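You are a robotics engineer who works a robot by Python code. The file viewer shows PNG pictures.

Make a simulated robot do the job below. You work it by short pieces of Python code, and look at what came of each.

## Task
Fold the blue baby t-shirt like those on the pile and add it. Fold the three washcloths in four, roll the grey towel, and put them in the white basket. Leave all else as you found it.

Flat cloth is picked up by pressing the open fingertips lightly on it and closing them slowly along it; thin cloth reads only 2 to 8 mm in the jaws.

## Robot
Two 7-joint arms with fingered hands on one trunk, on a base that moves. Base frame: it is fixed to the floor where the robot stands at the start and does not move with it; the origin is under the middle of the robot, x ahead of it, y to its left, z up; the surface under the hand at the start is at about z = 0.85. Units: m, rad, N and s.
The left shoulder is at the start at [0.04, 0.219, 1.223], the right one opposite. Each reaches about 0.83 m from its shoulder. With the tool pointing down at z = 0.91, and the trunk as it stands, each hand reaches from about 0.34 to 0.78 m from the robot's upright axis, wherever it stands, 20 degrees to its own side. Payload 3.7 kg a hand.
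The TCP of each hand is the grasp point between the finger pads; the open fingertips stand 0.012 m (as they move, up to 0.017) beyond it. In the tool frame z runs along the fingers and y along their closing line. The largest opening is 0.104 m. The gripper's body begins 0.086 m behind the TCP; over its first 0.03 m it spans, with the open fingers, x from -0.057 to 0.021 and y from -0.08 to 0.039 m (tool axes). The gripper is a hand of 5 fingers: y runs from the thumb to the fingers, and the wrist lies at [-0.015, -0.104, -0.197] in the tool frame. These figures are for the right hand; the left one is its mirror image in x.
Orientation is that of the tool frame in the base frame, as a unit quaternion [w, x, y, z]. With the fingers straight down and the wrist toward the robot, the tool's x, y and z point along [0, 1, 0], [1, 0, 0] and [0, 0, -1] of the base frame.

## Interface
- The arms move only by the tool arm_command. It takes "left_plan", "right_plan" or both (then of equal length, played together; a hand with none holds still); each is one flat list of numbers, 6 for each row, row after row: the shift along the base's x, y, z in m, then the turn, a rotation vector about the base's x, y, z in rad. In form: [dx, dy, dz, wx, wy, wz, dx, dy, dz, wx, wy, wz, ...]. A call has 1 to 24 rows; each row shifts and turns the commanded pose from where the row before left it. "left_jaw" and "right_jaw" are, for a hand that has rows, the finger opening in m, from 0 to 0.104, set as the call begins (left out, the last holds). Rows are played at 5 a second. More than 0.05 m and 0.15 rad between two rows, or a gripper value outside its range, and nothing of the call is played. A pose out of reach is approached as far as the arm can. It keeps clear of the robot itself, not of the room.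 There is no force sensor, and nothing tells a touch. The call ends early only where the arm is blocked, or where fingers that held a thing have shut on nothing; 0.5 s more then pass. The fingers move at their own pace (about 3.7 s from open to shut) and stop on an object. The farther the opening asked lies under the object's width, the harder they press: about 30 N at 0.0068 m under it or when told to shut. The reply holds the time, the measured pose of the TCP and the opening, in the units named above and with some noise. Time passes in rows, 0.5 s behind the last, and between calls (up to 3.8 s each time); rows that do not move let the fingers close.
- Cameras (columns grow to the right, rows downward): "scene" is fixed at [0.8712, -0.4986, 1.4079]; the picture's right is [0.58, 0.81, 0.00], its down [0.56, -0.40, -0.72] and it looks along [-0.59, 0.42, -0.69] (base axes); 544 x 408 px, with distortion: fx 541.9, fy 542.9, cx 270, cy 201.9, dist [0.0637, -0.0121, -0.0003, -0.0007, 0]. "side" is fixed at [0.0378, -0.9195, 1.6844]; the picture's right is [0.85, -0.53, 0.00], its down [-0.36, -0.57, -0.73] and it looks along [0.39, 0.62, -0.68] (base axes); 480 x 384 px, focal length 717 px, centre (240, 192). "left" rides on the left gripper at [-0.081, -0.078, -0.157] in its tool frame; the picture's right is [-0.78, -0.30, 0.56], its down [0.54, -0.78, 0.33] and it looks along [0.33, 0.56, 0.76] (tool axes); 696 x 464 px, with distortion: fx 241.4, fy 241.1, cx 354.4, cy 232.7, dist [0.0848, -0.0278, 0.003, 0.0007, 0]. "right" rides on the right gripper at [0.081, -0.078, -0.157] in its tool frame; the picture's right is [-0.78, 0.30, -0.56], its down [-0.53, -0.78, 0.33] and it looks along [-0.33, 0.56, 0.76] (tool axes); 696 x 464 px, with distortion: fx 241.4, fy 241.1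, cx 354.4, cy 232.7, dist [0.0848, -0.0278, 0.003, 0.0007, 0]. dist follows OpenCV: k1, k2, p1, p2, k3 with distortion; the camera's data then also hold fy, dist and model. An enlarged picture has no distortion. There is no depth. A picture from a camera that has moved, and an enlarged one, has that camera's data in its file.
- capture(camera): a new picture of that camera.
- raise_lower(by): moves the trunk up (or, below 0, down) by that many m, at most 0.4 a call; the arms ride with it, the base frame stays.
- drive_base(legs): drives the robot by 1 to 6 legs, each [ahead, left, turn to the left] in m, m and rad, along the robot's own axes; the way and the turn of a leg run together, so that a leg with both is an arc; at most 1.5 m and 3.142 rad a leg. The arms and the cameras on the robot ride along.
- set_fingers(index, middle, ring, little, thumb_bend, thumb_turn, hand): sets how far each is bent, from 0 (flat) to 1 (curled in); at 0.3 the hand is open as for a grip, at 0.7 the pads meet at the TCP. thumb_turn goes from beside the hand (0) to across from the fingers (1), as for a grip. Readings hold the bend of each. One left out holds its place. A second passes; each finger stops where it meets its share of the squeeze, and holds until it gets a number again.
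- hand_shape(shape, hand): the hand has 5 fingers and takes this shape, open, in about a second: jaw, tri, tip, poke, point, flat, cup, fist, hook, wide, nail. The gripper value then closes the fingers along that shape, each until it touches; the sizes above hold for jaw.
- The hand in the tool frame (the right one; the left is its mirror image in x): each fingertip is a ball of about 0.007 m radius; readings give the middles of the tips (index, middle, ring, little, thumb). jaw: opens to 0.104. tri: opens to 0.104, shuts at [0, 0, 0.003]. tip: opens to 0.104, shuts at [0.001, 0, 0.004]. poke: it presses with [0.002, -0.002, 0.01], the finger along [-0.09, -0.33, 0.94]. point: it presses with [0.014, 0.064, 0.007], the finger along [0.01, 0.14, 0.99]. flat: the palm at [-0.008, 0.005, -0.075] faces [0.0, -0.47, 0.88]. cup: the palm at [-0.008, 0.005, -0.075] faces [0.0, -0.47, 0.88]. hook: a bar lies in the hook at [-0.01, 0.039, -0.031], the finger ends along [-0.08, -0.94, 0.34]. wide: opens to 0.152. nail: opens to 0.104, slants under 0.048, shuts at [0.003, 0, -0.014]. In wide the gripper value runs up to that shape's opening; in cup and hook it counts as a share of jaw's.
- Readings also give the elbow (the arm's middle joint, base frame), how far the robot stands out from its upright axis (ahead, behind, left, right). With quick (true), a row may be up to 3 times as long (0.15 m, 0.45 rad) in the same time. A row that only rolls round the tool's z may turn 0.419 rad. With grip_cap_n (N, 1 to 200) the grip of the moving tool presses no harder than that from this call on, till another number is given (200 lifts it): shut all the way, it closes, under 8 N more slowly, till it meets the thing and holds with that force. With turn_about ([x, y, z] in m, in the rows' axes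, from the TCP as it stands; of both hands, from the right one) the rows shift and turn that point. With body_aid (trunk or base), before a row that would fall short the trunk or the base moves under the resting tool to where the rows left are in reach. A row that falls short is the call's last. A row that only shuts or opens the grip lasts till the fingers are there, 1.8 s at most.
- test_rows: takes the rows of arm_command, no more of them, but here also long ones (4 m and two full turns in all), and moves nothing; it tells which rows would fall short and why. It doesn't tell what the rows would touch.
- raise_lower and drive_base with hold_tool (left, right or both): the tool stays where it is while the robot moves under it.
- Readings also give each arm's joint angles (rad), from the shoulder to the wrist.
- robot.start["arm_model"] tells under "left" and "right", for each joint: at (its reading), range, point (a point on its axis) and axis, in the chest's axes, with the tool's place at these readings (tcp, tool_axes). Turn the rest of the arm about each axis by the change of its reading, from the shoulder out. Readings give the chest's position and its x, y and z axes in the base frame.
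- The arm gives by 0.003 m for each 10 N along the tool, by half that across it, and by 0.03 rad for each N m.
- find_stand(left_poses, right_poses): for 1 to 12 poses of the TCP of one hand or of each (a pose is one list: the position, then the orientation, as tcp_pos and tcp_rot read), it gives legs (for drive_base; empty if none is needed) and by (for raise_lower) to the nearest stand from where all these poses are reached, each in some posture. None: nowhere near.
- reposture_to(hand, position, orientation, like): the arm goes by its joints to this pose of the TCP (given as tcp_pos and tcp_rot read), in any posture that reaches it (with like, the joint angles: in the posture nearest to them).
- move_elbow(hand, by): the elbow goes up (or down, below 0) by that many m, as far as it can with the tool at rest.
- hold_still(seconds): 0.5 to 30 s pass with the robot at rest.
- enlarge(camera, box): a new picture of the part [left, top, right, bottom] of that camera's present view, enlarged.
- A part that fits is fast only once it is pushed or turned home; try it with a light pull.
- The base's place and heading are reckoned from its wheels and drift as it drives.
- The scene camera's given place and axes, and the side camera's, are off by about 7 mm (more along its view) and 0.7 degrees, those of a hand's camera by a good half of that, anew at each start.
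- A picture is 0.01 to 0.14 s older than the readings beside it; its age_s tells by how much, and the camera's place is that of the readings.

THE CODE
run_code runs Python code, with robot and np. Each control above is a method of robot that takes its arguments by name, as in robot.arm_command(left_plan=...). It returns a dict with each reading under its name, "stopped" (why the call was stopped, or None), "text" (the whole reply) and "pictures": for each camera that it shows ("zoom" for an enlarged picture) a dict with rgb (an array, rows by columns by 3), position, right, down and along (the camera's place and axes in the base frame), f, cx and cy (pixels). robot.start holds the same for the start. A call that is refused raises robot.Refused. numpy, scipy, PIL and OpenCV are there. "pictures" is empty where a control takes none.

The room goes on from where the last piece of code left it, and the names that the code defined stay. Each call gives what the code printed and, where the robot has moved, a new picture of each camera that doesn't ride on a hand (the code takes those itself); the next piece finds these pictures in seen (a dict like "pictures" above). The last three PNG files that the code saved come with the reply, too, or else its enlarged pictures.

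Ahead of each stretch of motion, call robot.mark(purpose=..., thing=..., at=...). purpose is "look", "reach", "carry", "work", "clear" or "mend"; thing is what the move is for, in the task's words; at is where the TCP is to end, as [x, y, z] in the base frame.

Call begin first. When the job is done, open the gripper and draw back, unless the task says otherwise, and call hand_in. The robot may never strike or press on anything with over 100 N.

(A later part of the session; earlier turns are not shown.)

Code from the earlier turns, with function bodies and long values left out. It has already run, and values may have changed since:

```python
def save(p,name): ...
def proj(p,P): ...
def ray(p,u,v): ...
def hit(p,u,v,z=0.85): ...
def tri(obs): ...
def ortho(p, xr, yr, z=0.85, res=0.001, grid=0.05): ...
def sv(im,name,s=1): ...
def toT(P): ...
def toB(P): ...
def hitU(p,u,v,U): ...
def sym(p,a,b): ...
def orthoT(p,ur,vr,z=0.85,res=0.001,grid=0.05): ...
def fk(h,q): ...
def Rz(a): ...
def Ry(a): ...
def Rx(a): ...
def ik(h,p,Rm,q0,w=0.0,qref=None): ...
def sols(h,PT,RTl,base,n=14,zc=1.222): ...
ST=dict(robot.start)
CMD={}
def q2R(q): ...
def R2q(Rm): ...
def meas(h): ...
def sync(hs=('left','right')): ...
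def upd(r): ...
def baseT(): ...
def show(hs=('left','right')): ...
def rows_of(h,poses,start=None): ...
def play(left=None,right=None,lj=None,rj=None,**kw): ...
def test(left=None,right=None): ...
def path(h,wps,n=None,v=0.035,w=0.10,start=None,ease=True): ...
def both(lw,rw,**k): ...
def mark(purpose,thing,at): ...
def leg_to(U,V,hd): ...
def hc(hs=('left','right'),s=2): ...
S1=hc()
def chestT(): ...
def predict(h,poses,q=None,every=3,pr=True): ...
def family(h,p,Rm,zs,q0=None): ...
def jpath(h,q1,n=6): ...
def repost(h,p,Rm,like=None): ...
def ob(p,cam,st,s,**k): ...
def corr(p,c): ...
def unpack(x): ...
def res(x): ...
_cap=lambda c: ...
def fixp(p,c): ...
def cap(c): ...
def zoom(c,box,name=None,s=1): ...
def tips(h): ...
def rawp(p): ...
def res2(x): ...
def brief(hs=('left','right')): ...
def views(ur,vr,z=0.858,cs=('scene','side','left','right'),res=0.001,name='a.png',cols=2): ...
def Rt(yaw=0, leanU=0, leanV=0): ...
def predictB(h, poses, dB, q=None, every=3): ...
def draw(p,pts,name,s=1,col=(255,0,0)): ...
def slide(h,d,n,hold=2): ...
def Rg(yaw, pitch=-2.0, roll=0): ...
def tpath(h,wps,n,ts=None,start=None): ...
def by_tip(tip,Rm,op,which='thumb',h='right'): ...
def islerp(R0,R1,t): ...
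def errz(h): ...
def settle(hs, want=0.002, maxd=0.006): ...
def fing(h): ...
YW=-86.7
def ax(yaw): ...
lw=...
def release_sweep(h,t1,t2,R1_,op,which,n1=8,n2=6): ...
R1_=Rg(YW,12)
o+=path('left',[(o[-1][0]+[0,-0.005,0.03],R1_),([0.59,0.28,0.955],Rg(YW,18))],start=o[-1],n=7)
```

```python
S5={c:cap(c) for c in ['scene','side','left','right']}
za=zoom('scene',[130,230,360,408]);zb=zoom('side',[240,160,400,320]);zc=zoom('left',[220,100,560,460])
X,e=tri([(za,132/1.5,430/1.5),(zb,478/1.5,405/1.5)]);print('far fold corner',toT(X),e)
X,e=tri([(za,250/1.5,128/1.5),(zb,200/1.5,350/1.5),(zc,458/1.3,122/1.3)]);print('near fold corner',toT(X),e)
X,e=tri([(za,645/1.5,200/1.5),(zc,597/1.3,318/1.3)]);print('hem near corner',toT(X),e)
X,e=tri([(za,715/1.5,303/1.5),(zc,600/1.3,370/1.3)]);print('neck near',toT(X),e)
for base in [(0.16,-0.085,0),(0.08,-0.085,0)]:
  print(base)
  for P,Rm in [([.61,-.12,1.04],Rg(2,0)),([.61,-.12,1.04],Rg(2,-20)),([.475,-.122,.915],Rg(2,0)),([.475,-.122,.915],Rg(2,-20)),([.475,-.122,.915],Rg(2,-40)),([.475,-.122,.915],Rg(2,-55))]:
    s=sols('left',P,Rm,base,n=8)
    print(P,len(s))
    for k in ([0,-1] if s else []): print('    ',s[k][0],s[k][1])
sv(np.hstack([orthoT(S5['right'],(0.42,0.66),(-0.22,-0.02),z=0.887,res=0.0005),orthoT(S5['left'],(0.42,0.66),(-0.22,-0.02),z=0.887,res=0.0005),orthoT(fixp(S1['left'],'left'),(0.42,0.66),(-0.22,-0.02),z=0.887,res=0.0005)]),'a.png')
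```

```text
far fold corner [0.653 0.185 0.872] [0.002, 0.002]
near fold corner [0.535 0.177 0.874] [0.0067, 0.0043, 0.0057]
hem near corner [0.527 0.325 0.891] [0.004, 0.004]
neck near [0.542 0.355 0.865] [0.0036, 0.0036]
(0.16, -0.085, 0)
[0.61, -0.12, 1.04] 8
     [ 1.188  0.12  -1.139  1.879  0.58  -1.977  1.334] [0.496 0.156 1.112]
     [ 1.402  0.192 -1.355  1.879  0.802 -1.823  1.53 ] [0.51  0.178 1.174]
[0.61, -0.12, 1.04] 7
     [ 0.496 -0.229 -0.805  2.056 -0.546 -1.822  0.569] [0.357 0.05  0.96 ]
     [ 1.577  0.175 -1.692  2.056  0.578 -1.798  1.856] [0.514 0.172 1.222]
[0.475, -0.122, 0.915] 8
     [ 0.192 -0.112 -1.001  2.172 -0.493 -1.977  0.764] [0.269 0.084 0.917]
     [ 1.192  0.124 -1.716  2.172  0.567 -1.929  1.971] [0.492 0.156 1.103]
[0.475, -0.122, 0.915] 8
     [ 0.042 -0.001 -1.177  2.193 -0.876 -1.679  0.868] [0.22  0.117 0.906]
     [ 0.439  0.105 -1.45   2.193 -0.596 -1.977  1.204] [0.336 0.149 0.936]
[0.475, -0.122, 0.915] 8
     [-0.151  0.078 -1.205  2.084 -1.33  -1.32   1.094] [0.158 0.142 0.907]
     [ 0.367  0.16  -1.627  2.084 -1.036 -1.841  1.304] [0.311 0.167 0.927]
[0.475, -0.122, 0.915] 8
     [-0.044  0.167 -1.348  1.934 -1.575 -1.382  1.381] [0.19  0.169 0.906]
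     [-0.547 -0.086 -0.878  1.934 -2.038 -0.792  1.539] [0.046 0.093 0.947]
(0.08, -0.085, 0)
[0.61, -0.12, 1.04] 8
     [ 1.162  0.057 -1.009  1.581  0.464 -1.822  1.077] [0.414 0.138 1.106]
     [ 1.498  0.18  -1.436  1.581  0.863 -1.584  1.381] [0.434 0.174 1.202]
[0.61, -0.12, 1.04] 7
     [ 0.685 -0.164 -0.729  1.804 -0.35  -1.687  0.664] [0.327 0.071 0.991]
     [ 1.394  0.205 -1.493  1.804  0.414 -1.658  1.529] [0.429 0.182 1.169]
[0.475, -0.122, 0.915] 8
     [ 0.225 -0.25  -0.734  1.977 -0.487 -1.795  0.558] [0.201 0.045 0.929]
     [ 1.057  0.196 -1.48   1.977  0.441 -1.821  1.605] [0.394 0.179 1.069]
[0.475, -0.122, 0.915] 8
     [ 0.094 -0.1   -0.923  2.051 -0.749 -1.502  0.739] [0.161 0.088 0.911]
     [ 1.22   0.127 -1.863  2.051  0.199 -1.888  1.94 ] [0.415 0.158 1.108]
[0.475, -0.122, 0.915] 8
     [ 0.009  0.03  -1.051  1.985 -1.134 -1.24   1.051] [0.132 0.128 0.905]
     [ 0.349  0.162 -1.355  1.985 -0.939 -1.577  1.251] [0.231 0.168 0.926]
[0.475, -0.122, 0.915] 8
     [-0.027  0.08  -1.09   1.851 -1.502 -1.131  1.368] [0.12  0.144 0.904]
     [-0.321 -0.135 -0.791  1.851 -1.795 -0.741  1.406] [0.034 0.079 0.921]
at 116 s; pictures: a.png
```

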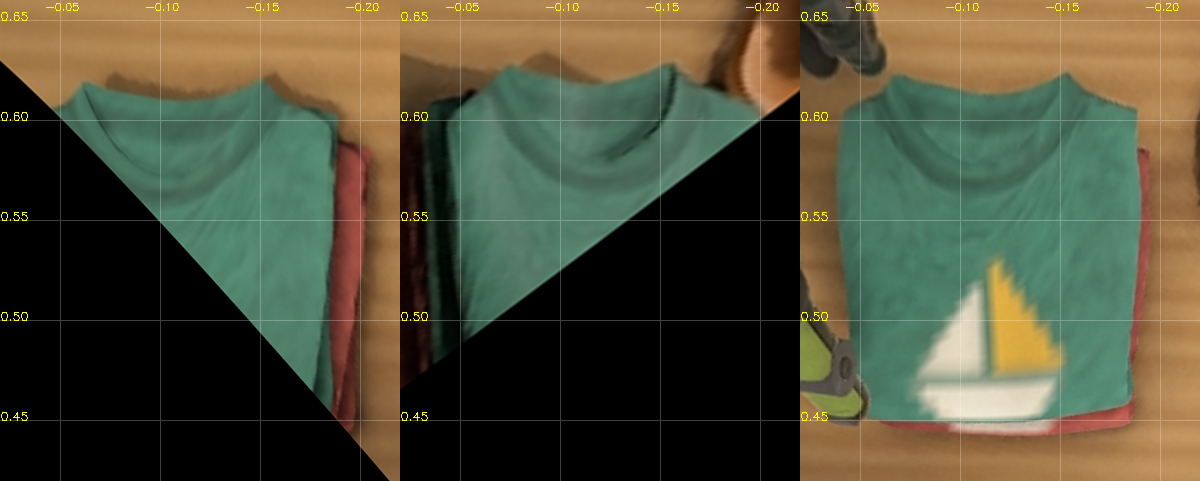

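```python
def rackdist(pts):
    # distance of arm axis points from the rack's near slanted face (V=0.77-0.346 z, U<=0.13, z 0.69..1.4)
    out=9
    for a,b in [(pts[1],pts[3]),(pts[3],pts[5])]:
        for t in np.linspace(0,1,7):
            X=a+(b-a)*t;n=((0.77-0.346*X[2])-X[1])/1.058
            out=min(out,np.hypot(max(n,0),max(X[0]-0.13,0)))
    return out
def predict(h,poses,q=None,every=3,pr=True,base=None):
    o,Rc=chestT() if base is None else (np.array([base[0],base[1],base[3] if len(base)>3 else 1.222]),Rz(base[2]))
    q=np.array(ST[h+'_joint angles']) if q is None else q;rd=9;em=0;lo=9
    for i,(p,Rm) in enumerate(poses):
        q,e=ik(h,Rc.T@(p-o),Rc.T@Rm,q,w=0.003);pts=fk(h,q)[2]@Rc.T+o
        rd=min(rd,rackdist(pts));em=max(em,e)
        if pts[3][0]>0.30: lo=min(lo,pts[3][2])
        if pr and every and (i%every==0 or i==len(poses)-1): print(i,np.round(p,3),'elb',pts[3],'q',q.round(2),'e %.4f'%e)
    if pr: print(h,'rack %.3f'%rd,'worst err %.4f'%em,'lowest elbow over board %.2f'%lo,'end elb',pts[3],'q',q.round(2))
    return q
YF=-85
Rf=Rg(YF,16);op=0.040
fpos=np.array([0.5965,0.167,0.8615])
g=by_tip(fpos,Rf,op,'fing','left');print(g[0],g[0]+Rf@np.array([0,-(0.0075+op/2),0.003]))
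mark('reach','blue baby t-shirt',g[0])
o=path('left',[(g[0]+[0,0.01,0.06],Rf),(g[0]+[0,-0.004,0.012],Rf),g],v=0.025)
q=predict('left',o,every=0)
for pit in (-10,-20,-30):
    o2=path('left',[([0.59,0.25,0.97],Rg(YF,5)),([0.585,0.28,1.07],Rg(-70,0)),([0.60,0.1,1.09],Rg(-30,0)),([0.61,-0.117,1.06],Rg(2,0)),([0.55,-0.119,1.0],Rg(2,pit/2)),([0.48,-0.12,0.925],Rg(2,pit))],start=g)
    predict('left',o2,q=q,every=0)
play(left=o,lj=op);brief(['left']);print(tips('left'))
zoom('scene',[110,230,340,408],'b.png',1.5);zl=zoom('left',[260,140,520,400],'c.png')
```

```text
[0.592 0.192 0.873] [0.59  0.219 0.878]
left rack 0.174 worst err 0.0000 lowest elbow over board 1.04 end elb [0.341 0.36  1.041] q [ 0.57  0.81 -0.56  1.71  1.27 -1.58 -0.96]
left rack 0.148 worst err 0.0000 lowest elbow over board 1.05 end elb [0.513 0.125 1.146] q [ 1.35  0.02 -1.91  2.22  0.55 -1.98  2.2 ]
left rack 0.148 worst err 0.0000 lowest elbow over board 1.05 end elb [0.513 0.062 1.204] q [ 1.55 -0.19 -2.15  2.22  0.63 -1.98  2.54]
left rack 0.148 worst err 0.0109 lowest elbow over board 1.05 end elb [0.495 0.009 1.236] q [ 1.66 -0.37 -2.31  2.19  0.7  -1.98  2.78]
left cmd [0.5923, 0.1917, 0.873] err [-0.8 -0.7  0.6] rot [-0.  -0.   0.1] open 0.0402 tipz [0.8624, 0.8618, 0.8661, 0.8766, 0.8778] [0.55, 0.55, 0.54, 0.55, 0.54, 1.0]
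[[0.587 0.166 0.862]
 [0.605 0.168 0.862]
 [0.62  0.167 0.866]
 [0.637 0.164 0.877]
 [0.589 0.219 0.878]]
at 117 s; pictures: scene, side, b.png, c.png
```

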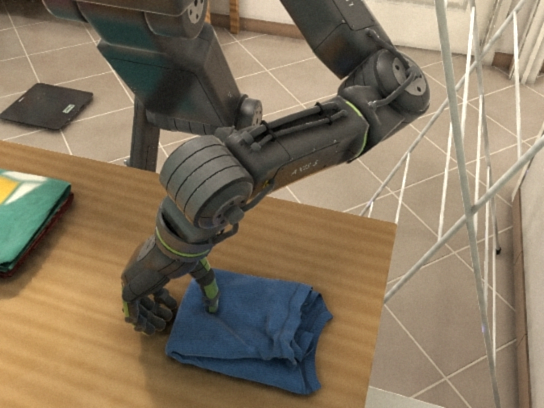

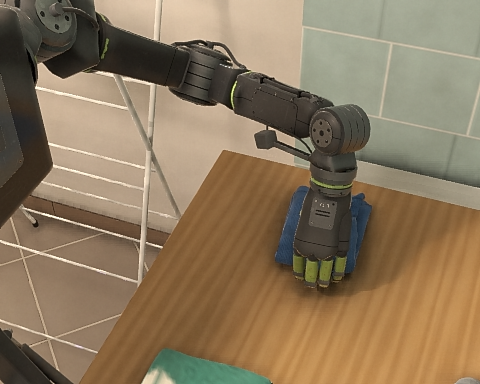

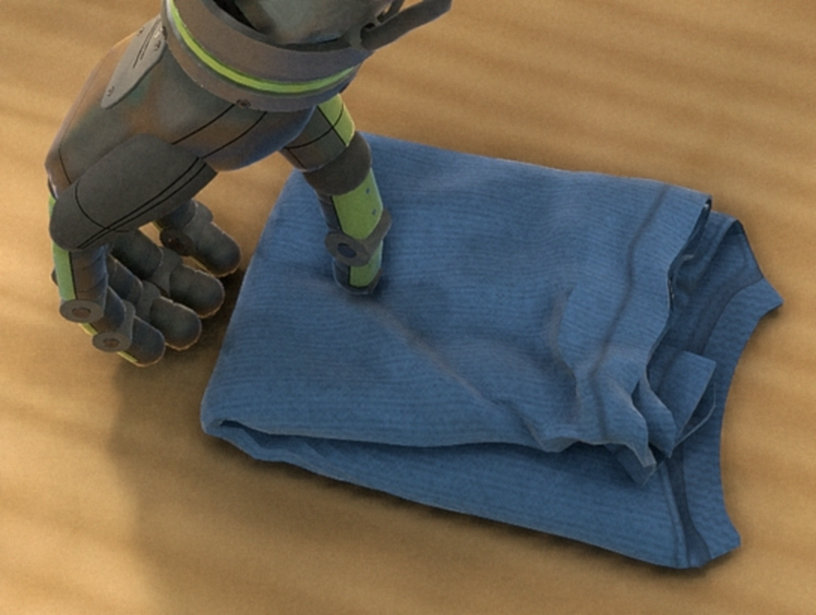

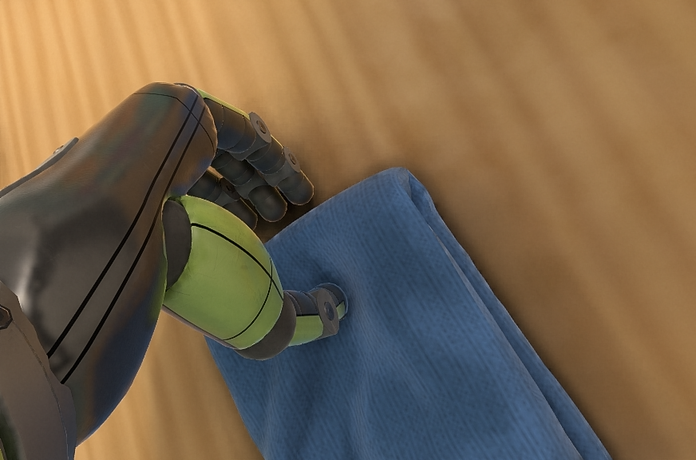

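```python
mark('carry','blue baby t-shirt',[0.48,-0.12,0.925])
th=np.array([0.5905,0.221,0.8715])
play(left=path('left',[by_tip(th,Rg(YF,12),0.04)],n=3));brief(['left'])
o=[by_tip(th,Rg(YF,12+10*s),0.04*(1-s)+0.006*s) for s in np.linspace(0,1,7)[1:]];o+=[o[-1]]*3
play(left=o,lj=0);brief(['left'])
zoom('scene',[110,230,340,408],'a.png',1.5)
play(left=path('left',[(CMD['left'][0]+[0,0.004,0.04],Rg(YF,16))],n=5));brief(['left'])
zoom('scene',[110,200,360,408],'b.png',1.5);zl=zoom('left',[260,140,520,400],'c.png')
```

```text
left cmd [0.5929, 0.1936, 0.8687] err [-0.4 -1.2  3. ] rot [-0.1 -0.4  0. ] open 0.0393 tipz [0.8618, 0.8618, 0.8663, 0.8773, 0.8739] [0.56, 0.55, 0.54, 0.55, 0.55, 1.0]
left cmd [0.5914, 0.2102, 0.8703] err [-0.1 -0.5  1.2] rot [-0.2 -0.3  0.2] open 0.0 tipz [0.8656, 0.8651, 0.8701, 0.8823, 0.8718] [0.67, 0.7, 0.72, 0.72, 0.7, 1.0]
left cmd [0.5914, 0.2142, 0.9103] err [-0.9  0.4  0.4] rot [ 0.2 -0.  -0. ] open 0.0 tipz [0.9045, 0.9046, 0.9091, 0.9217, 0.9097] [0.67, 0.7, 0.72, 0.72, 0.7, 1.0]
at 124 s; pictures: scene, side, a.png, b.png, c.png
```

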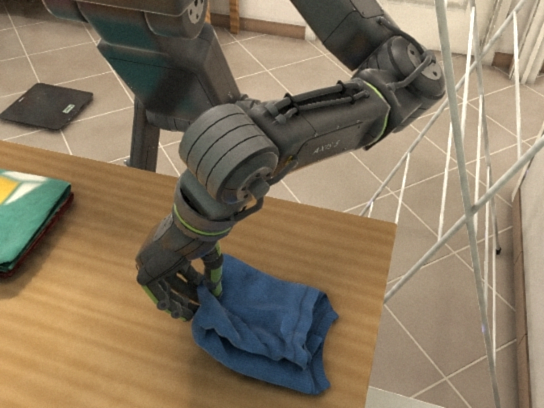

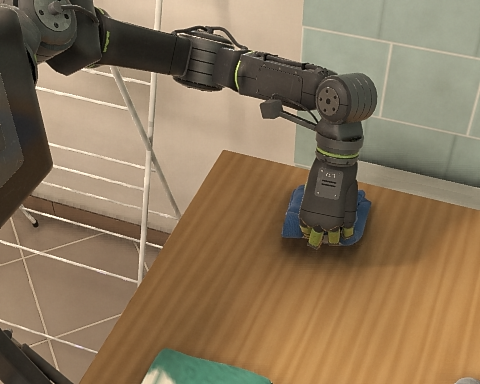

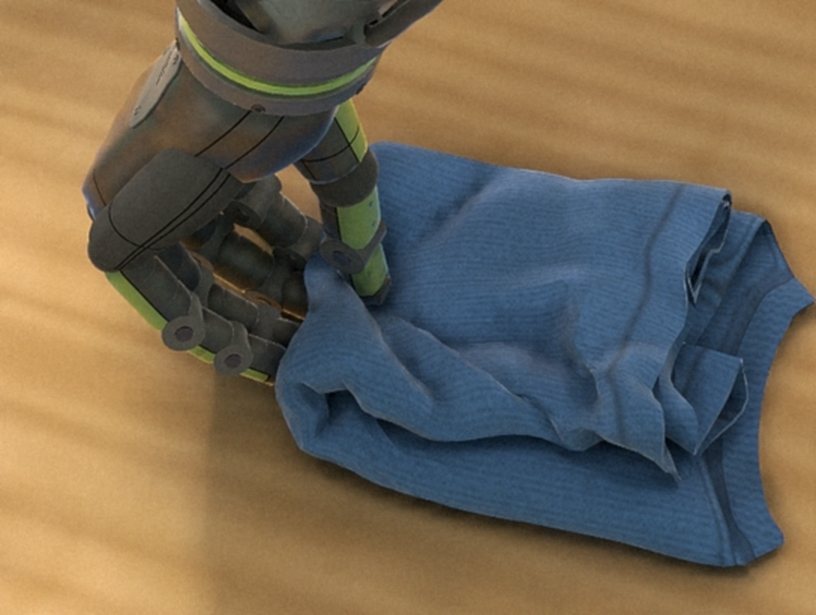

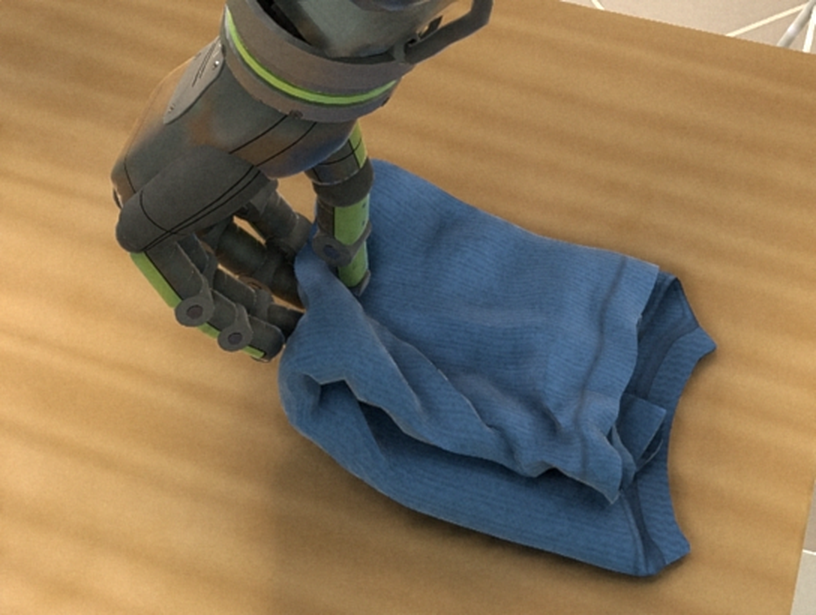

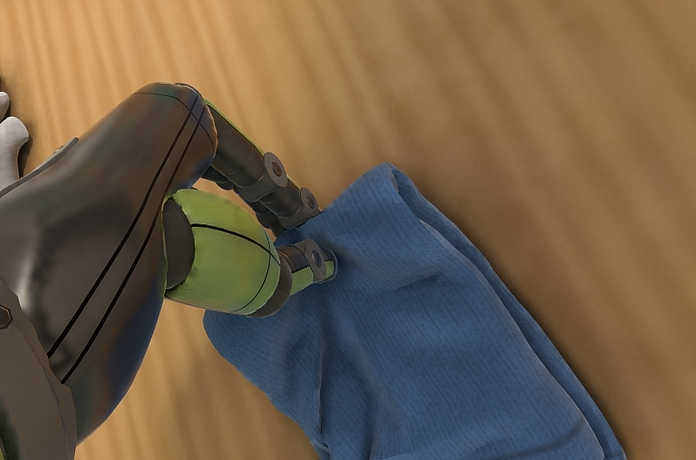

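```python
o=path('left',[([0.588,0.255,0.98],Rg(YF,8)),([0.586,0.275,1.045],Rg(-78,2)),([0.595,0.20,1.075],Rg(-50,0))],v=0.022,w=0.07)
predict('left',o,every=0);play(left=o);show(['left'])
zoom('scene',[60,60,380,360],'b.png',1.5);zoom('side',[200,60,440,300],'c.png',1.5);zl=zoom('left',[200,100,560,460],'a.png')
```

```text
left rack 0.155 worst err 0.0000 lowest elbow over board 1.06 end elb [0.327 0.407 1.107] q [ 0.7   1.03 -0.25  1.97  1.51 -1.56 -0.23]
left p [0.5942, 0.2001, 1.0755] err [-0.8  0.1  0.5] rot [ -0.3  -0.1 -50. ] open 0.0 elbow [0.323 0.407 1.11 ] q [0.689, 1.049, -0.246, 1.97, 1.532, -1.546, -0.239] bend [0.67, 0.69, 0.72, 0.72, 0.7, 1.0]
t 127.6 base [ 0.16  -0.086 -0.212] chest z 1.2224
at 129 s; pictures: scene, side, b.png, c.png, a.png
```

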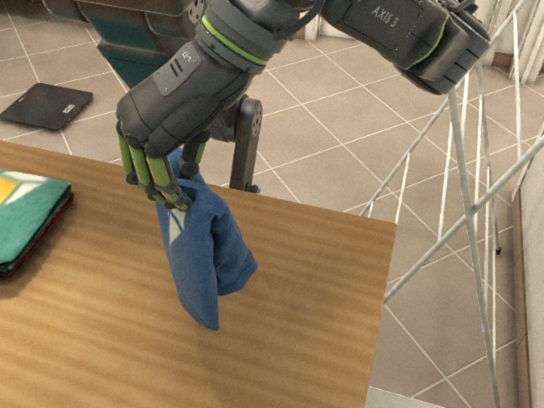

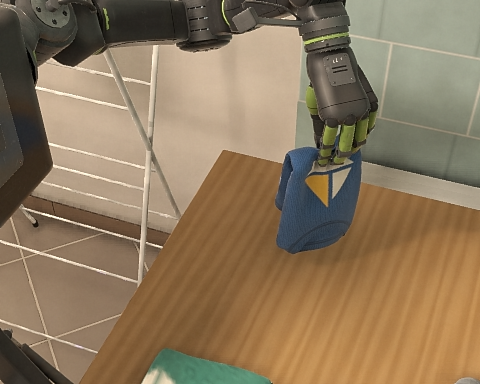

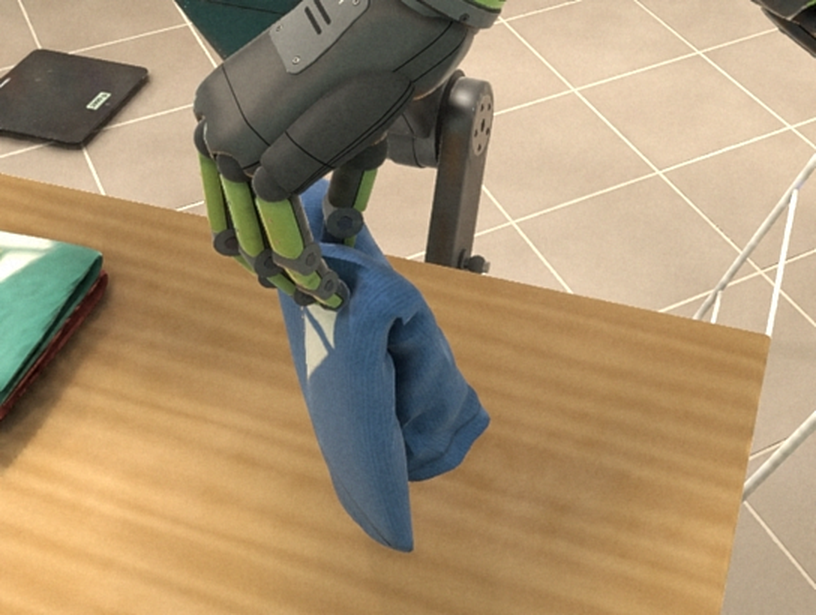

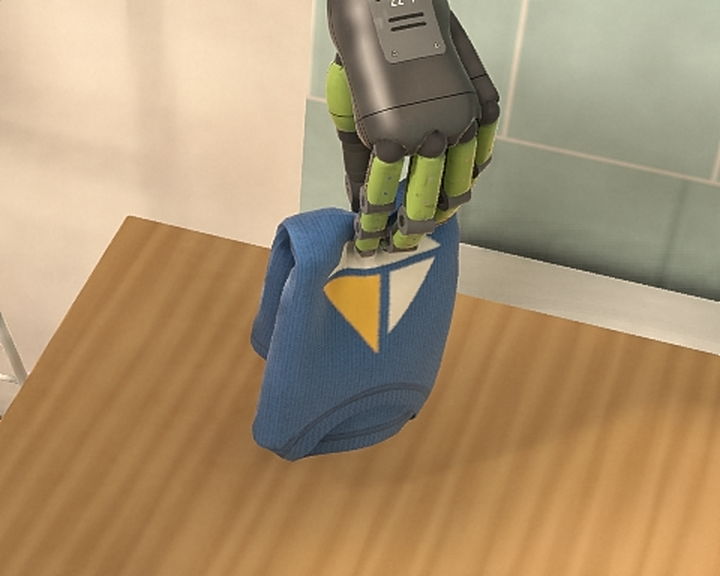

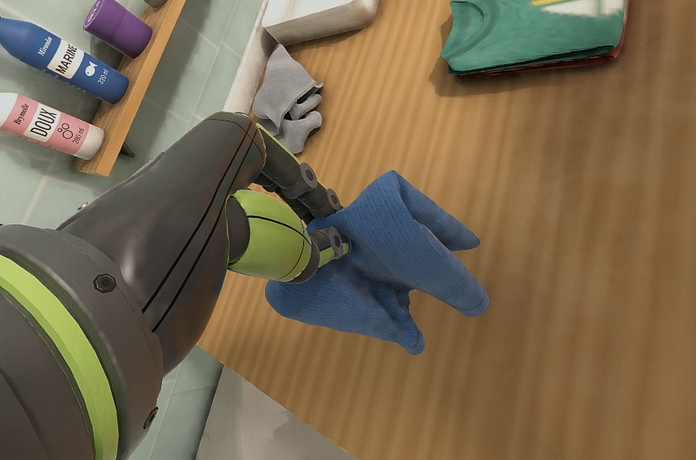

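```python
za=zoom('scene',[60,60,380,360]);zb=zoom('side',[200,60,440,300]);zc=zoom('left',[200,100,560,460])
p,Rm=meas('left')
def rel(X): return (toT(X)-p)@Rz(-50)
for n,o in [('hem far',[(za,490/1.5,420/1.5),(zc,420,350)]),('hem near',[(zb,256/1.5,348/1.5),(zc,488,310)]),('collar near',[(zb,255/1.5,440/1.5),(zc,480,243)]),('collar far',[(za,410/1.5,550/1.5),(zb,425/1.5,400/1.5)]),('fold near',[(zb,290/1.5,215/1.5),(zc,392,172)]),('fold far',[(za,415/1.5,295/1.5),(zc,268,290)])]:
    X,e=tri(o);print(n,rel(X),e)
sv(orthoT(zc,(0.42,0.66),(-0.22,-0.02),z=0.895,res=0.0005),'a.png')
```

```text
hem far [-0.072  0.019 -0.123] [0.0007, 0.0007]
hem near [-0.065 -0.041 -0.143] [0.0011, 0.0011]
collar near [-0.011 -0.063 -0.167] [0.0004, 0.0004]
collar far [-0.012  0.051 -0.168] [0.0026, 0.0026]
fold near [-0.001 -0.053  0.018] [0.0007, 0.0007]
fold far [-0.023  0.048  0.012] [0.0032, 0.0032]
at 131 s; pictures: a.png
```

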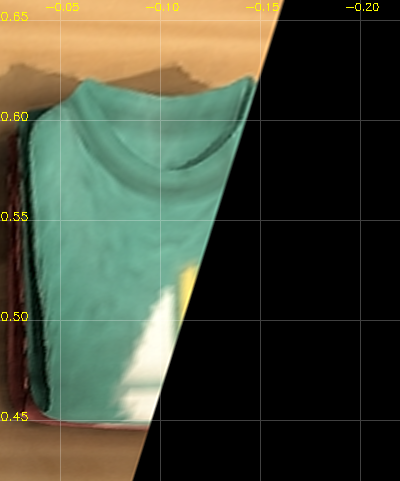

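```python
def shift(poses,d): return [(np.array(p)+np.array(d),Rm) for p,Rm in poses]
for bs in [(0.12,-0.22),(0.08,-0.22),(0.08,-0.28),(0.12,-0.30)]:
    d=np.array([bs[0]-0.16,bs[1]+0.086,0]);st=(CMD['left'][0]+d,CMD['left'][1])
    o=path('left',[([0.585,-0.03,1.08],Rg(-20,-20)),([0.585,-0.108,1.06],Rg(2,-35)),([0.53,-0.11,0.985],Rg(2,-40)),([0.475,-0.112,0.925],Rg(2,-50))],start=st)
    print(bs);predict('left',o,every=6,base=(bs[0],bs[1],0))
```

```text
(0.12, -0.22)
0 [0.559 0.058 1.076] elb [0.284 0.269 1.105] q [ 0.71  1.02 -0.26  1.97  1.48 -1.52 -0.19] e 0.0000
6 [ 0.584 -0.016  1.08 ] elb [0.293 0.239 1.059] q [ 0.6   0.86 -0.29  2.27  0.91 -1.38  0.41] e 0.0000
12 [ 0.581 -0.109  1.052] elb [0.317 0.128 0.978] q [ 0.53  0.46 -0.83  2.42 -0.31 -1.63  0.89] e 0.0000
18 [ 0.475 -0.112  0.925] elb [0.179 0.178 0.959] q [ 0.05  0.65 -1.23  2.29 -1.24 -1.36  1.45] e 0.0000
left rack 0.191 worst err 0.0000 lowest elbow over board 0.98 end elb [0.179 0.178 0.959] q [ 0.05  0.65 -1.23  2.29 -1.24 -1.36  1.45]
(0.08, -0.22)
0 [0.524 0.058 1.076] elb [0.249 0.266 1.104] q [ 0.72  1.01 -0.28  1.95  1.47 -1.53 -0.2 ] e 0.0000
6 [ 0.583 -0.016  1.08 ] elb [0.276 0.224 1.058] q [ 0.68  0.8  -0.36  2.13  0.9  -1.36  0.34] e 0.0000
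12 [ 0.581 -0.109  1.052] elb [0.288 0.12  0.981] q [ 0.56  0.43 -0.77  2.29 -0.26 -1.53  0.86] e 0.0000
18 [ 0.475 -0.112  0.925] elb [0.145 0.166 0.952] q [ 0.06  0.6  -1.09  2.23 -1.14 -1.25  1.41] e 0.0000
left rack 0.165 worst err 0.0000 lowest elbow over board 0.99 end elb [0.145 0.166 0.952] q [ 0.06  0.6  -1.09  2.23 -1.14 -1.25  1.41]
(0.08, -0.28)
0 [0.524 0.006 1.076] elb [0.245 0.209 1.106] q [ 0.71  1.02 -0.26  1.94  1.49 -1.53 -0.22] e 0.0000
6 [ 0.583 -0.023  1.08 ] elb [0.244 0.19  1.069] q [ 0.59  0.92 -0.23  2.07  1.04 -1.27  0.21] e 0.0000
12 [ 0.581 -0.109  1.052] elb [0.248 0.095 0.976] q [ 0.42  0.54 -0.54  2.34 -0.13 -1.4   0.77] e 0.0000
18 [ 0.475 -0.112  0.925] elb [0.064 0.116 0.962] q [-0.27  0.62 -0.67  2.29 -1.15 -0.92  1.41] e 0.0000
left rack 0.204 worst err 0.0000 lowest elbow over board 9.00 end elb [0.064 0.116 0.962] q [-0.27  0.62 -0.67  2.29 -1.15 -0.92  1.41]
(0.12, -0.3)
0 [ 0.559 -0.014  1.076] elb [0.28  0.192 1.106] q [ 0.69  1.03 -0.25  1.96  1.5  -1.52 -0.21] e 0.0000
6 [ 0.584 -0.026  1.08 ] elb [0.243 0.191 1.076] q [ 0.4   1.02 -0.06  2.19  1.12 -1.24  0.23] e 0.0000
12 [ 0.581 -0.109  1.052] elb [0.252 0.091 0.97 ] q [ 0.29  0.59 -0.45  2.48 -0.11 -1.41  0.75] e 0.0020
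18 [ 0.475 -0.112  0.925] elb [0.044 0.097 0.983] q [-0.52  0.62 -0.52  2.36 -1.28 -0.81  1.48] e 0.0000
left rack 0.223 worst err 0.0116 lowest elbow over board 9.00 end elb [0.044 0.097 0.983] q [-0.52  0.62 -0.52  2.36 -1.28 -0.81  1.48]
at 131 s; pictures: none, as the robot has not moved
```

```python
mark('carry','blue baby t-shirt',[0.475,-0.112,0.925])
def drive(U,V,hd,**k):
    r=upd(robot.drive_base(legs=[leg_to(U,V,hd)],**k))
    if not k: sync()
    else:
        for h in('left','right'):
            if k['hold_tool'] not in(h,'both'): sync([h])
    return r
drive(0.12,-0.22,0)
o=path('left',[([0.58,-0.03,1.085],Rg(-20,-20)),([0.585,-0.108,1.078],Rg(2,-38))],v=0.025,w=0.08)
predict('left',o,every=0);print(test(left=o));play(left=o);show()
zc=zoom('left',[230,60,630,460],'a.png',1.3);zr=zoom('right',[0,0,300,300],'b.png',1.3)
```

```text
left rack 0.186 worst err 0.0000 lowest elbow over board 0.98 end elb [0.333 0.122 0.984] q [ 0.58  0.43 -0.81  2.44 -0.29 -1.67  0.85]
every row is in reach
left p [0.5846, -0.108, 1.0779] err [-0.4  0.  -0.1] rot [  0.9 -38.1   1.9] open 0.0 elbow [0.333 0.127 0.987] q [0.583, 0.454, -0.815, 2.452, -0.284, -1.67, 0.862] bend [0.67, 0.68, 0.71, 0.72, 0.71, 1.0]
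right p [0.479, -0.5544, 1.0603] err [ 0.4  0.2 -0.1] rot [0.  0.1 0.4] open 0.0588 elbow [ 0.149 -0.756  1.237] q [1.276, 1.686, -1.134, 2.433, 1.239, -1.178, 0.833] bend [0.47, 0.47, 0.47, 0.47, 0.48, 1.0]
t 137.9 base [ 0.123 -0.219 -0.098] chest z 1.2225
at 139 s; pictures: scene, side, a.png, b.png
```

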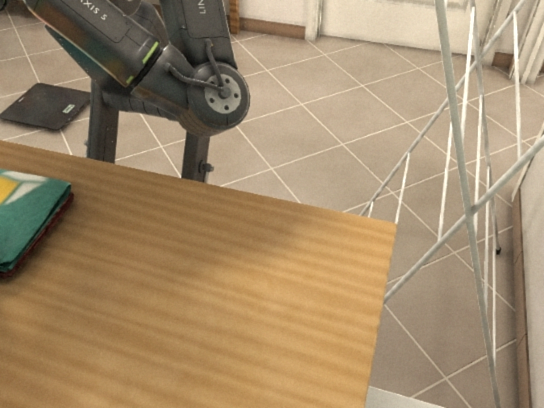

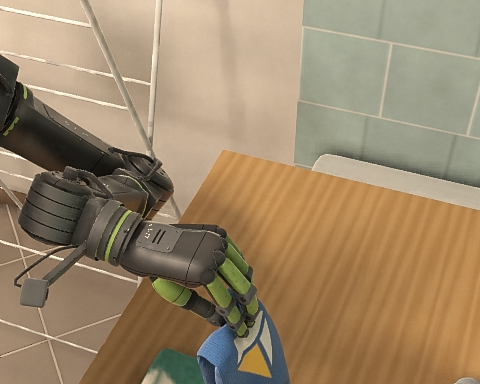

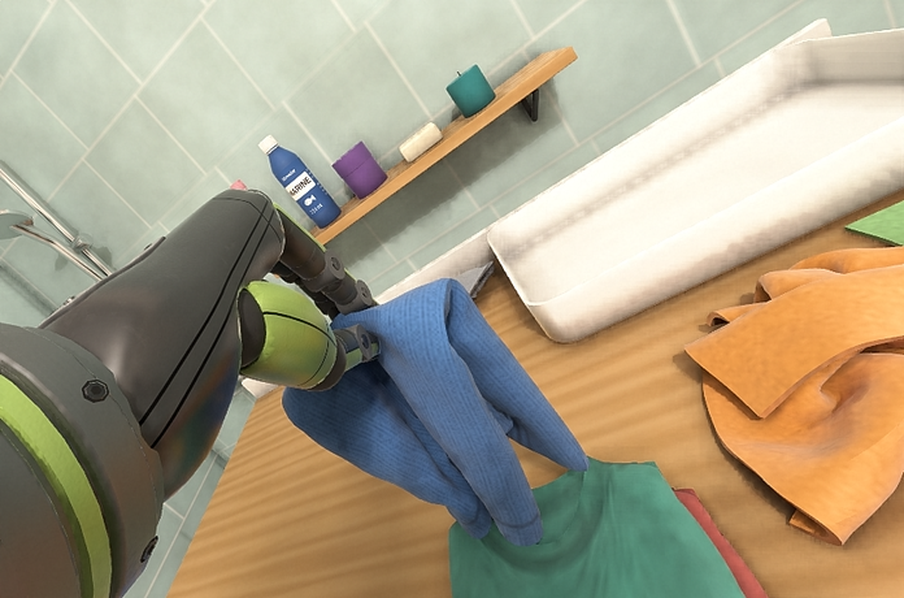

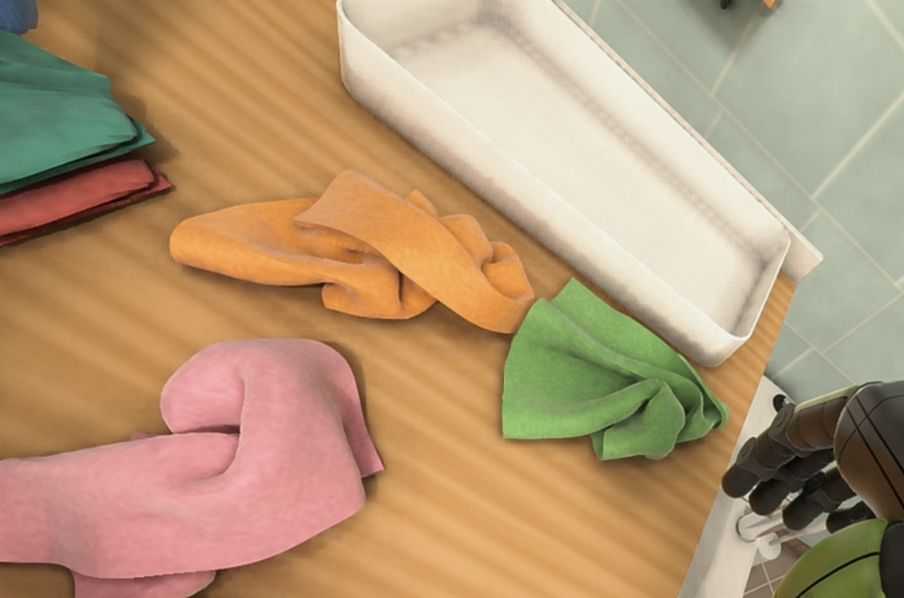

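```python
for n,uv,z in [('hem right',(525,540),.94),('hem left',(478,535),.955),('collar right',(585,468),.915),('pile neck',(588,458),.895),('pile corner R',(655,462),.895),('pile corner L',(450,528),.895)]:
    print(n,toT(hit(zc,uv[0]/1.3,uv[1]/1.3,z)))
zoom('left',[380,240,520,440],'a.png',1.3);zoom('side',[170,290,320,384],'b.png',1.5);zoom('right',[0,0,80,60],'c.png',1)
```

```text
hem right [ 0.547 -0.116  0.94 ]
hem left [ 0.547 -0.097  0.955]
collar right [ 0.591 -0.155  0.915]
pile neck [ 0.611 -0.157  0.895]
pile corner R [ 0.595 -0.19   0.895]
pile corner L [ 0.596 -0.048  0.895]
at 139 s; pictures: a.png, b.png, c.png
```

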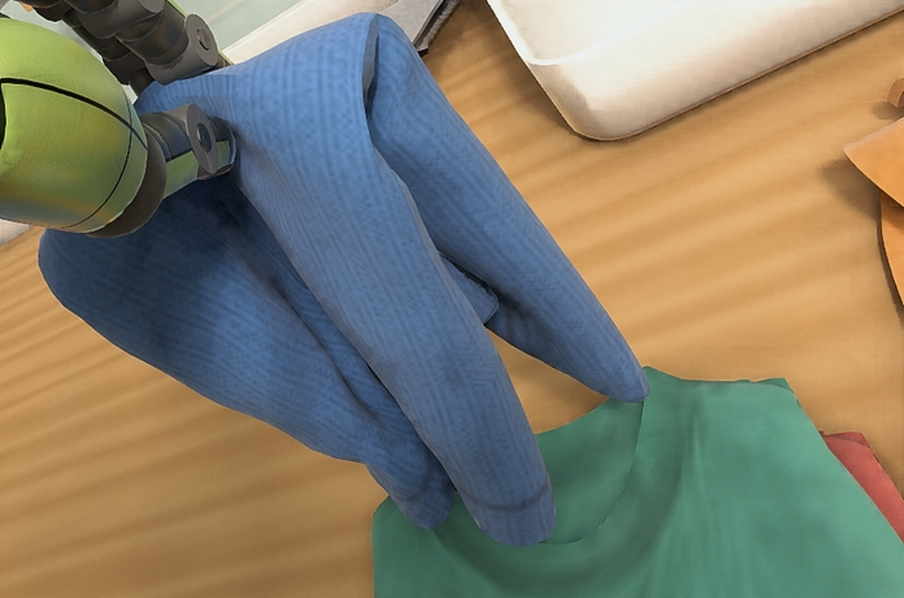

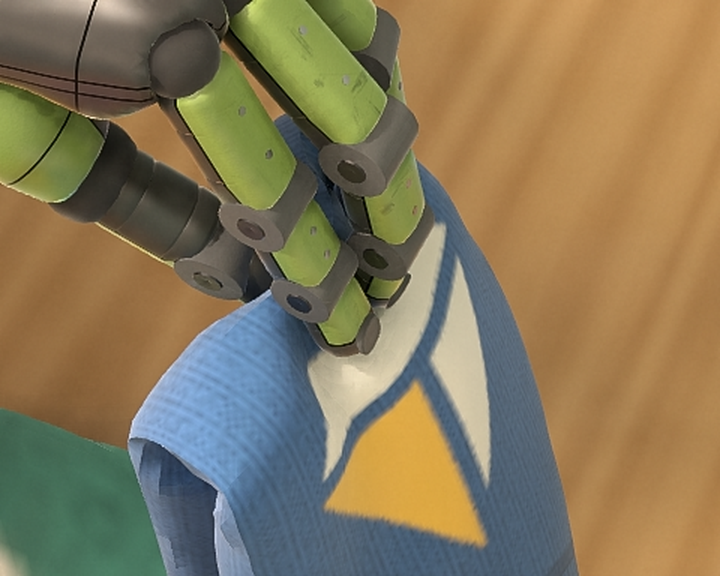

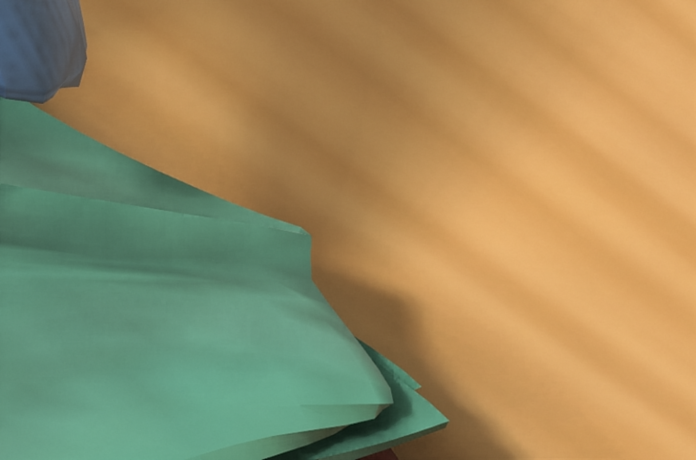

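```python
mark('mend','blue baby t-shirt',[0.675,-0.11,1.075])
o=path('left',[([0.675,-0.11,1.075],Rg(2,12))],v=0.02,w=0.07)
q=predict('left',o,every=0);print(test(left=o))
predict('left',path('left',[([0.6,-0.11,1.0],Rg(2,10)),([0.475,-0.112,0.93],Rg(2,-10))],start=o[-1]),q=q)
play(left=o);show(['left'])
zc=zoom('left',[230,100,630,464],'a.png',1.3);zr=zoom('right',[0,0,300,300],'b.png',1.3)
```

```text
left rack 0.326 worst err 0.0000 lowest elbow over board 0.99 end elb [0.451 0.063 1.106] q [ 1.13  0.23 -0.63  1.54  0.59 -1.98  0.69]
every row is in reach
0 [ 0.662 -0.11   1.06 ] elb [0.443 0.071 1.092] q [ 1.08  0.26 -0.65  1.61  0.6  -1.98  0.72] e 0.0000
3 [ 0.599 -0.11   0.999] elb [0.4   0.099 1.037] q [ 0.86  0.35 -0.69  1.93  0.54 -1.98  0.85] e 0.0000
6 [ 0.517 -0.111  0.948] elb [0.329 0.137 0.99 ] q [ 0.58  0.49 -0.85  2.33  0.25 -1.9   1.03] e 0.0000
8 [ 0.475 -0.112  0.93 ] elb [0.289 0.156 0.976] q [ 0.44  0.56 -1.03  2.48 -0.08 -1.84  1.12] e 0.0013
left rack 0.305 worst err 0.0013 lowest elbow over board 0.98 end elb [0.289 0.156 0.976] q [ 0.44  0.56 -1.03  2.48 -0.08 -1.84  1.12]
left p [0.6742, -0.1101, 1.0756] err [-0.8 -0.1  0.6] rot [-0.2 12.   1.9] open 0.0 elbow [0.449 0.065 1.105] q [1.127, 0.241, -0.627, 1.557, 0.593, -1.984, 0.688] bend [0.68, 0.68, 0.71, 0.72, 0.7, 1.0]
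t 142.3 base [ 0.123 -0.219 -0.098] chest z 1.223
at 143 s; pictures: scene, side, a.png, b.png
```

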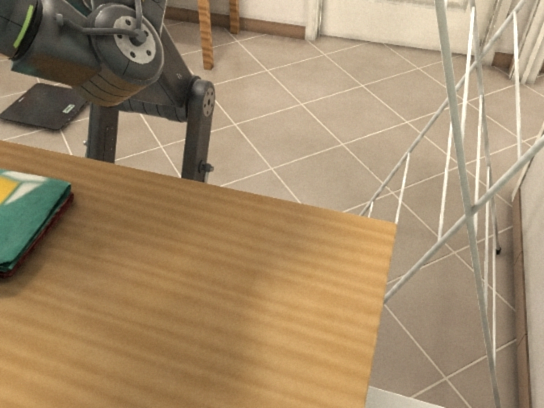

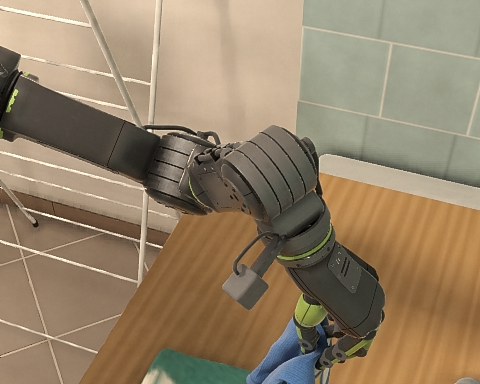

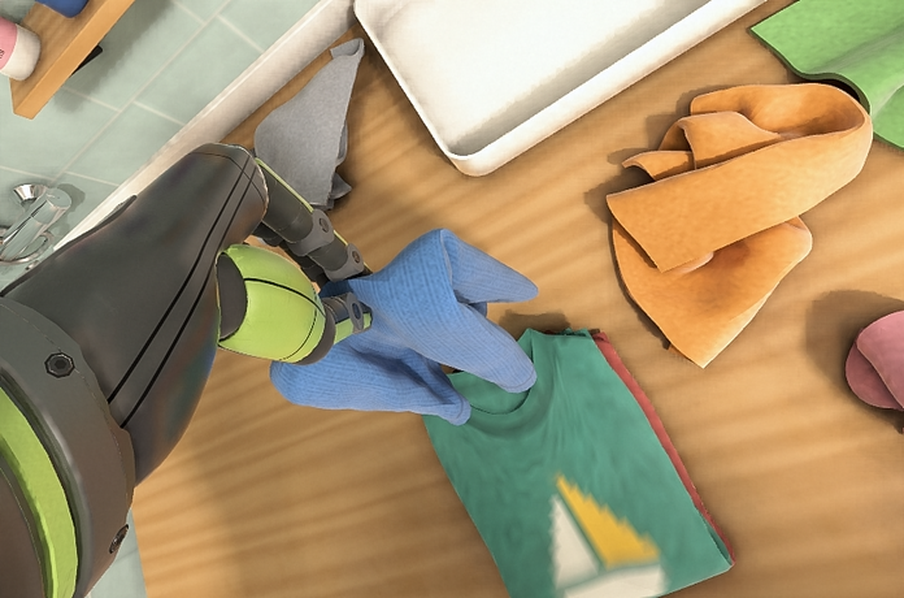

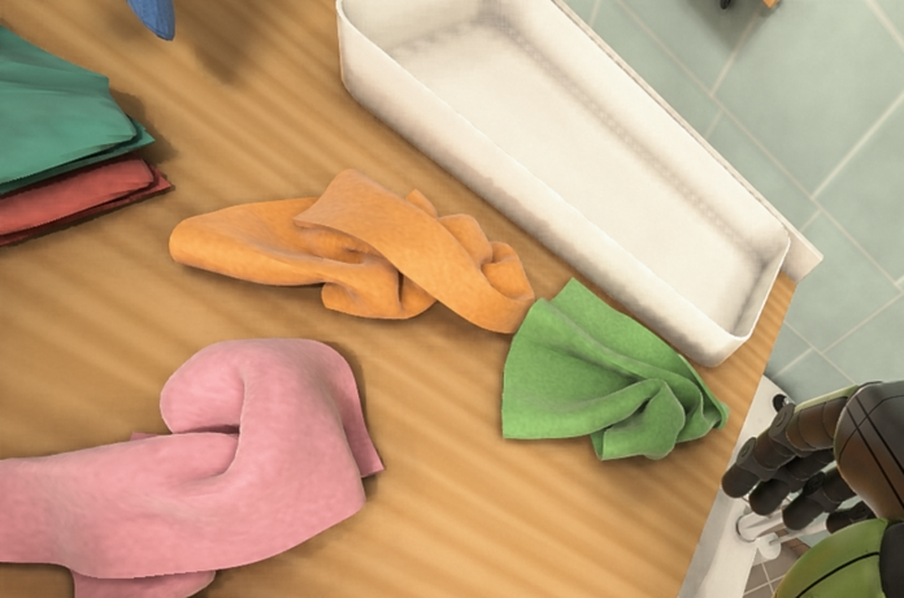

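```python
mark('carry','blue baby t-shirt',[0.465,-0.112,0.925])
o=path('left',[([0.668,-0.11,1.035],Rg(2,12)),([0.63,-0.11,1.018],Rg(2,12)),([0.575,-0.11,0.992],Rg(2,12))],v=0.012,w=0.07)
predict('left',o,every=0);play(left=o);show(['left'])
zc=zoom('left',[300,150,560,410],'a.png',1.3);zr=zoom('right',[0,0,160,130],'b.png',1.3)
```

```text
left rack 0.326 worst err 0.0000 lowest elbow over board 1.04 end elb [0.398 0.119 1.045] q [ 0.87  0.42 -0.77  2.    0.64 -1.98  0.97]
left p [0.5749, -0.1096, 0.993] err [-0.1  0.4  1. ] rot [-0.2 11.9  2. ] open 0.0 elbow [0.409 0.159 1.102] q [1.077, 0.571, -1.026, 2.004, 0.852, -1.812, 1.155] bend [0.68, 0.68, 0.71, 0.72, 0.7, 1.0]
t 146.4 base [ 0.123 -0.219 -0.098] chest z 1.2228
at 147 s; pictures: scene, side, a.png, b.png
```

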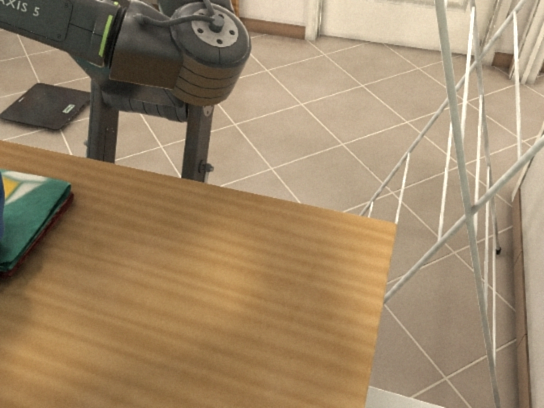

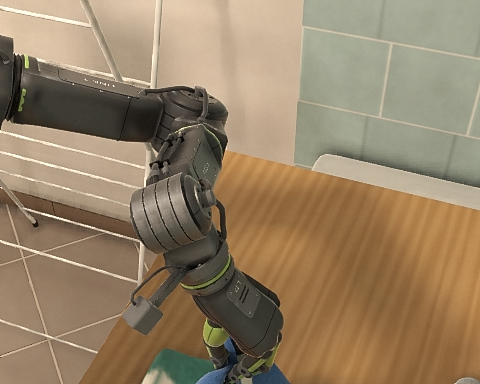

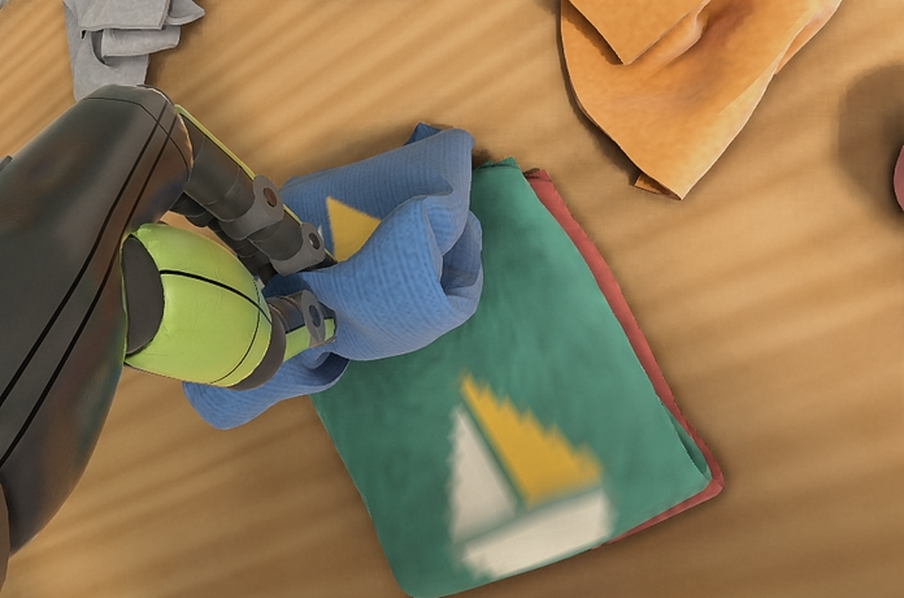

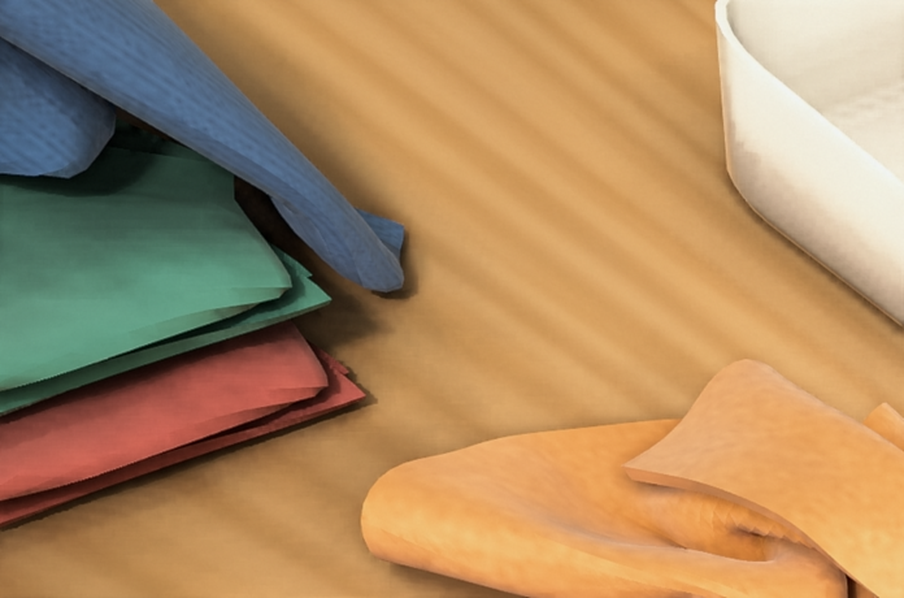

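```python
o=path('left',[([0.52,-0.112,0.965],Rg(2,6)),([0.478,-0.113,0.935],Rg(2,-4))],v=0.012,w=0.07)
predict('left',o,every=0);print(test(left=o));play(left=o);show(['left'])
zc=zoom('left',[300,110,560,400],'a.png',1.3);zr=zoom('right',[0,0,160,130],'b.png',1.3);zoom('scene',[0,130,110,290],'c.png',1.3)
```

```text
left rack 0.299 worst err 0.0000 lowest elbow over board 1.05 end elb [0.36  0.182 1.052] q [ 0.84  0.66 -1.3   2.46  0.29 -1.85  1.45]
every row is in reach
left p [0.4775, -0.1122, 0.936] err [-0.5  0.8  1. ] rot [ 0.3 -3.8  2.2] open 0.0 elbow [0.36  0.183 1.054] q [0.845, 0.672, -1.302, 2.464, 0.302, -1.852, 1.456] bend [0.68, 0.68, 0.71, 0.72, 0.7, 1.0]
t 149.9 base [ 0.123 -0.219 -0.098] chest z 1.2222
at 151 s; pictures: scene, side, a.png, b.png, c.png
```

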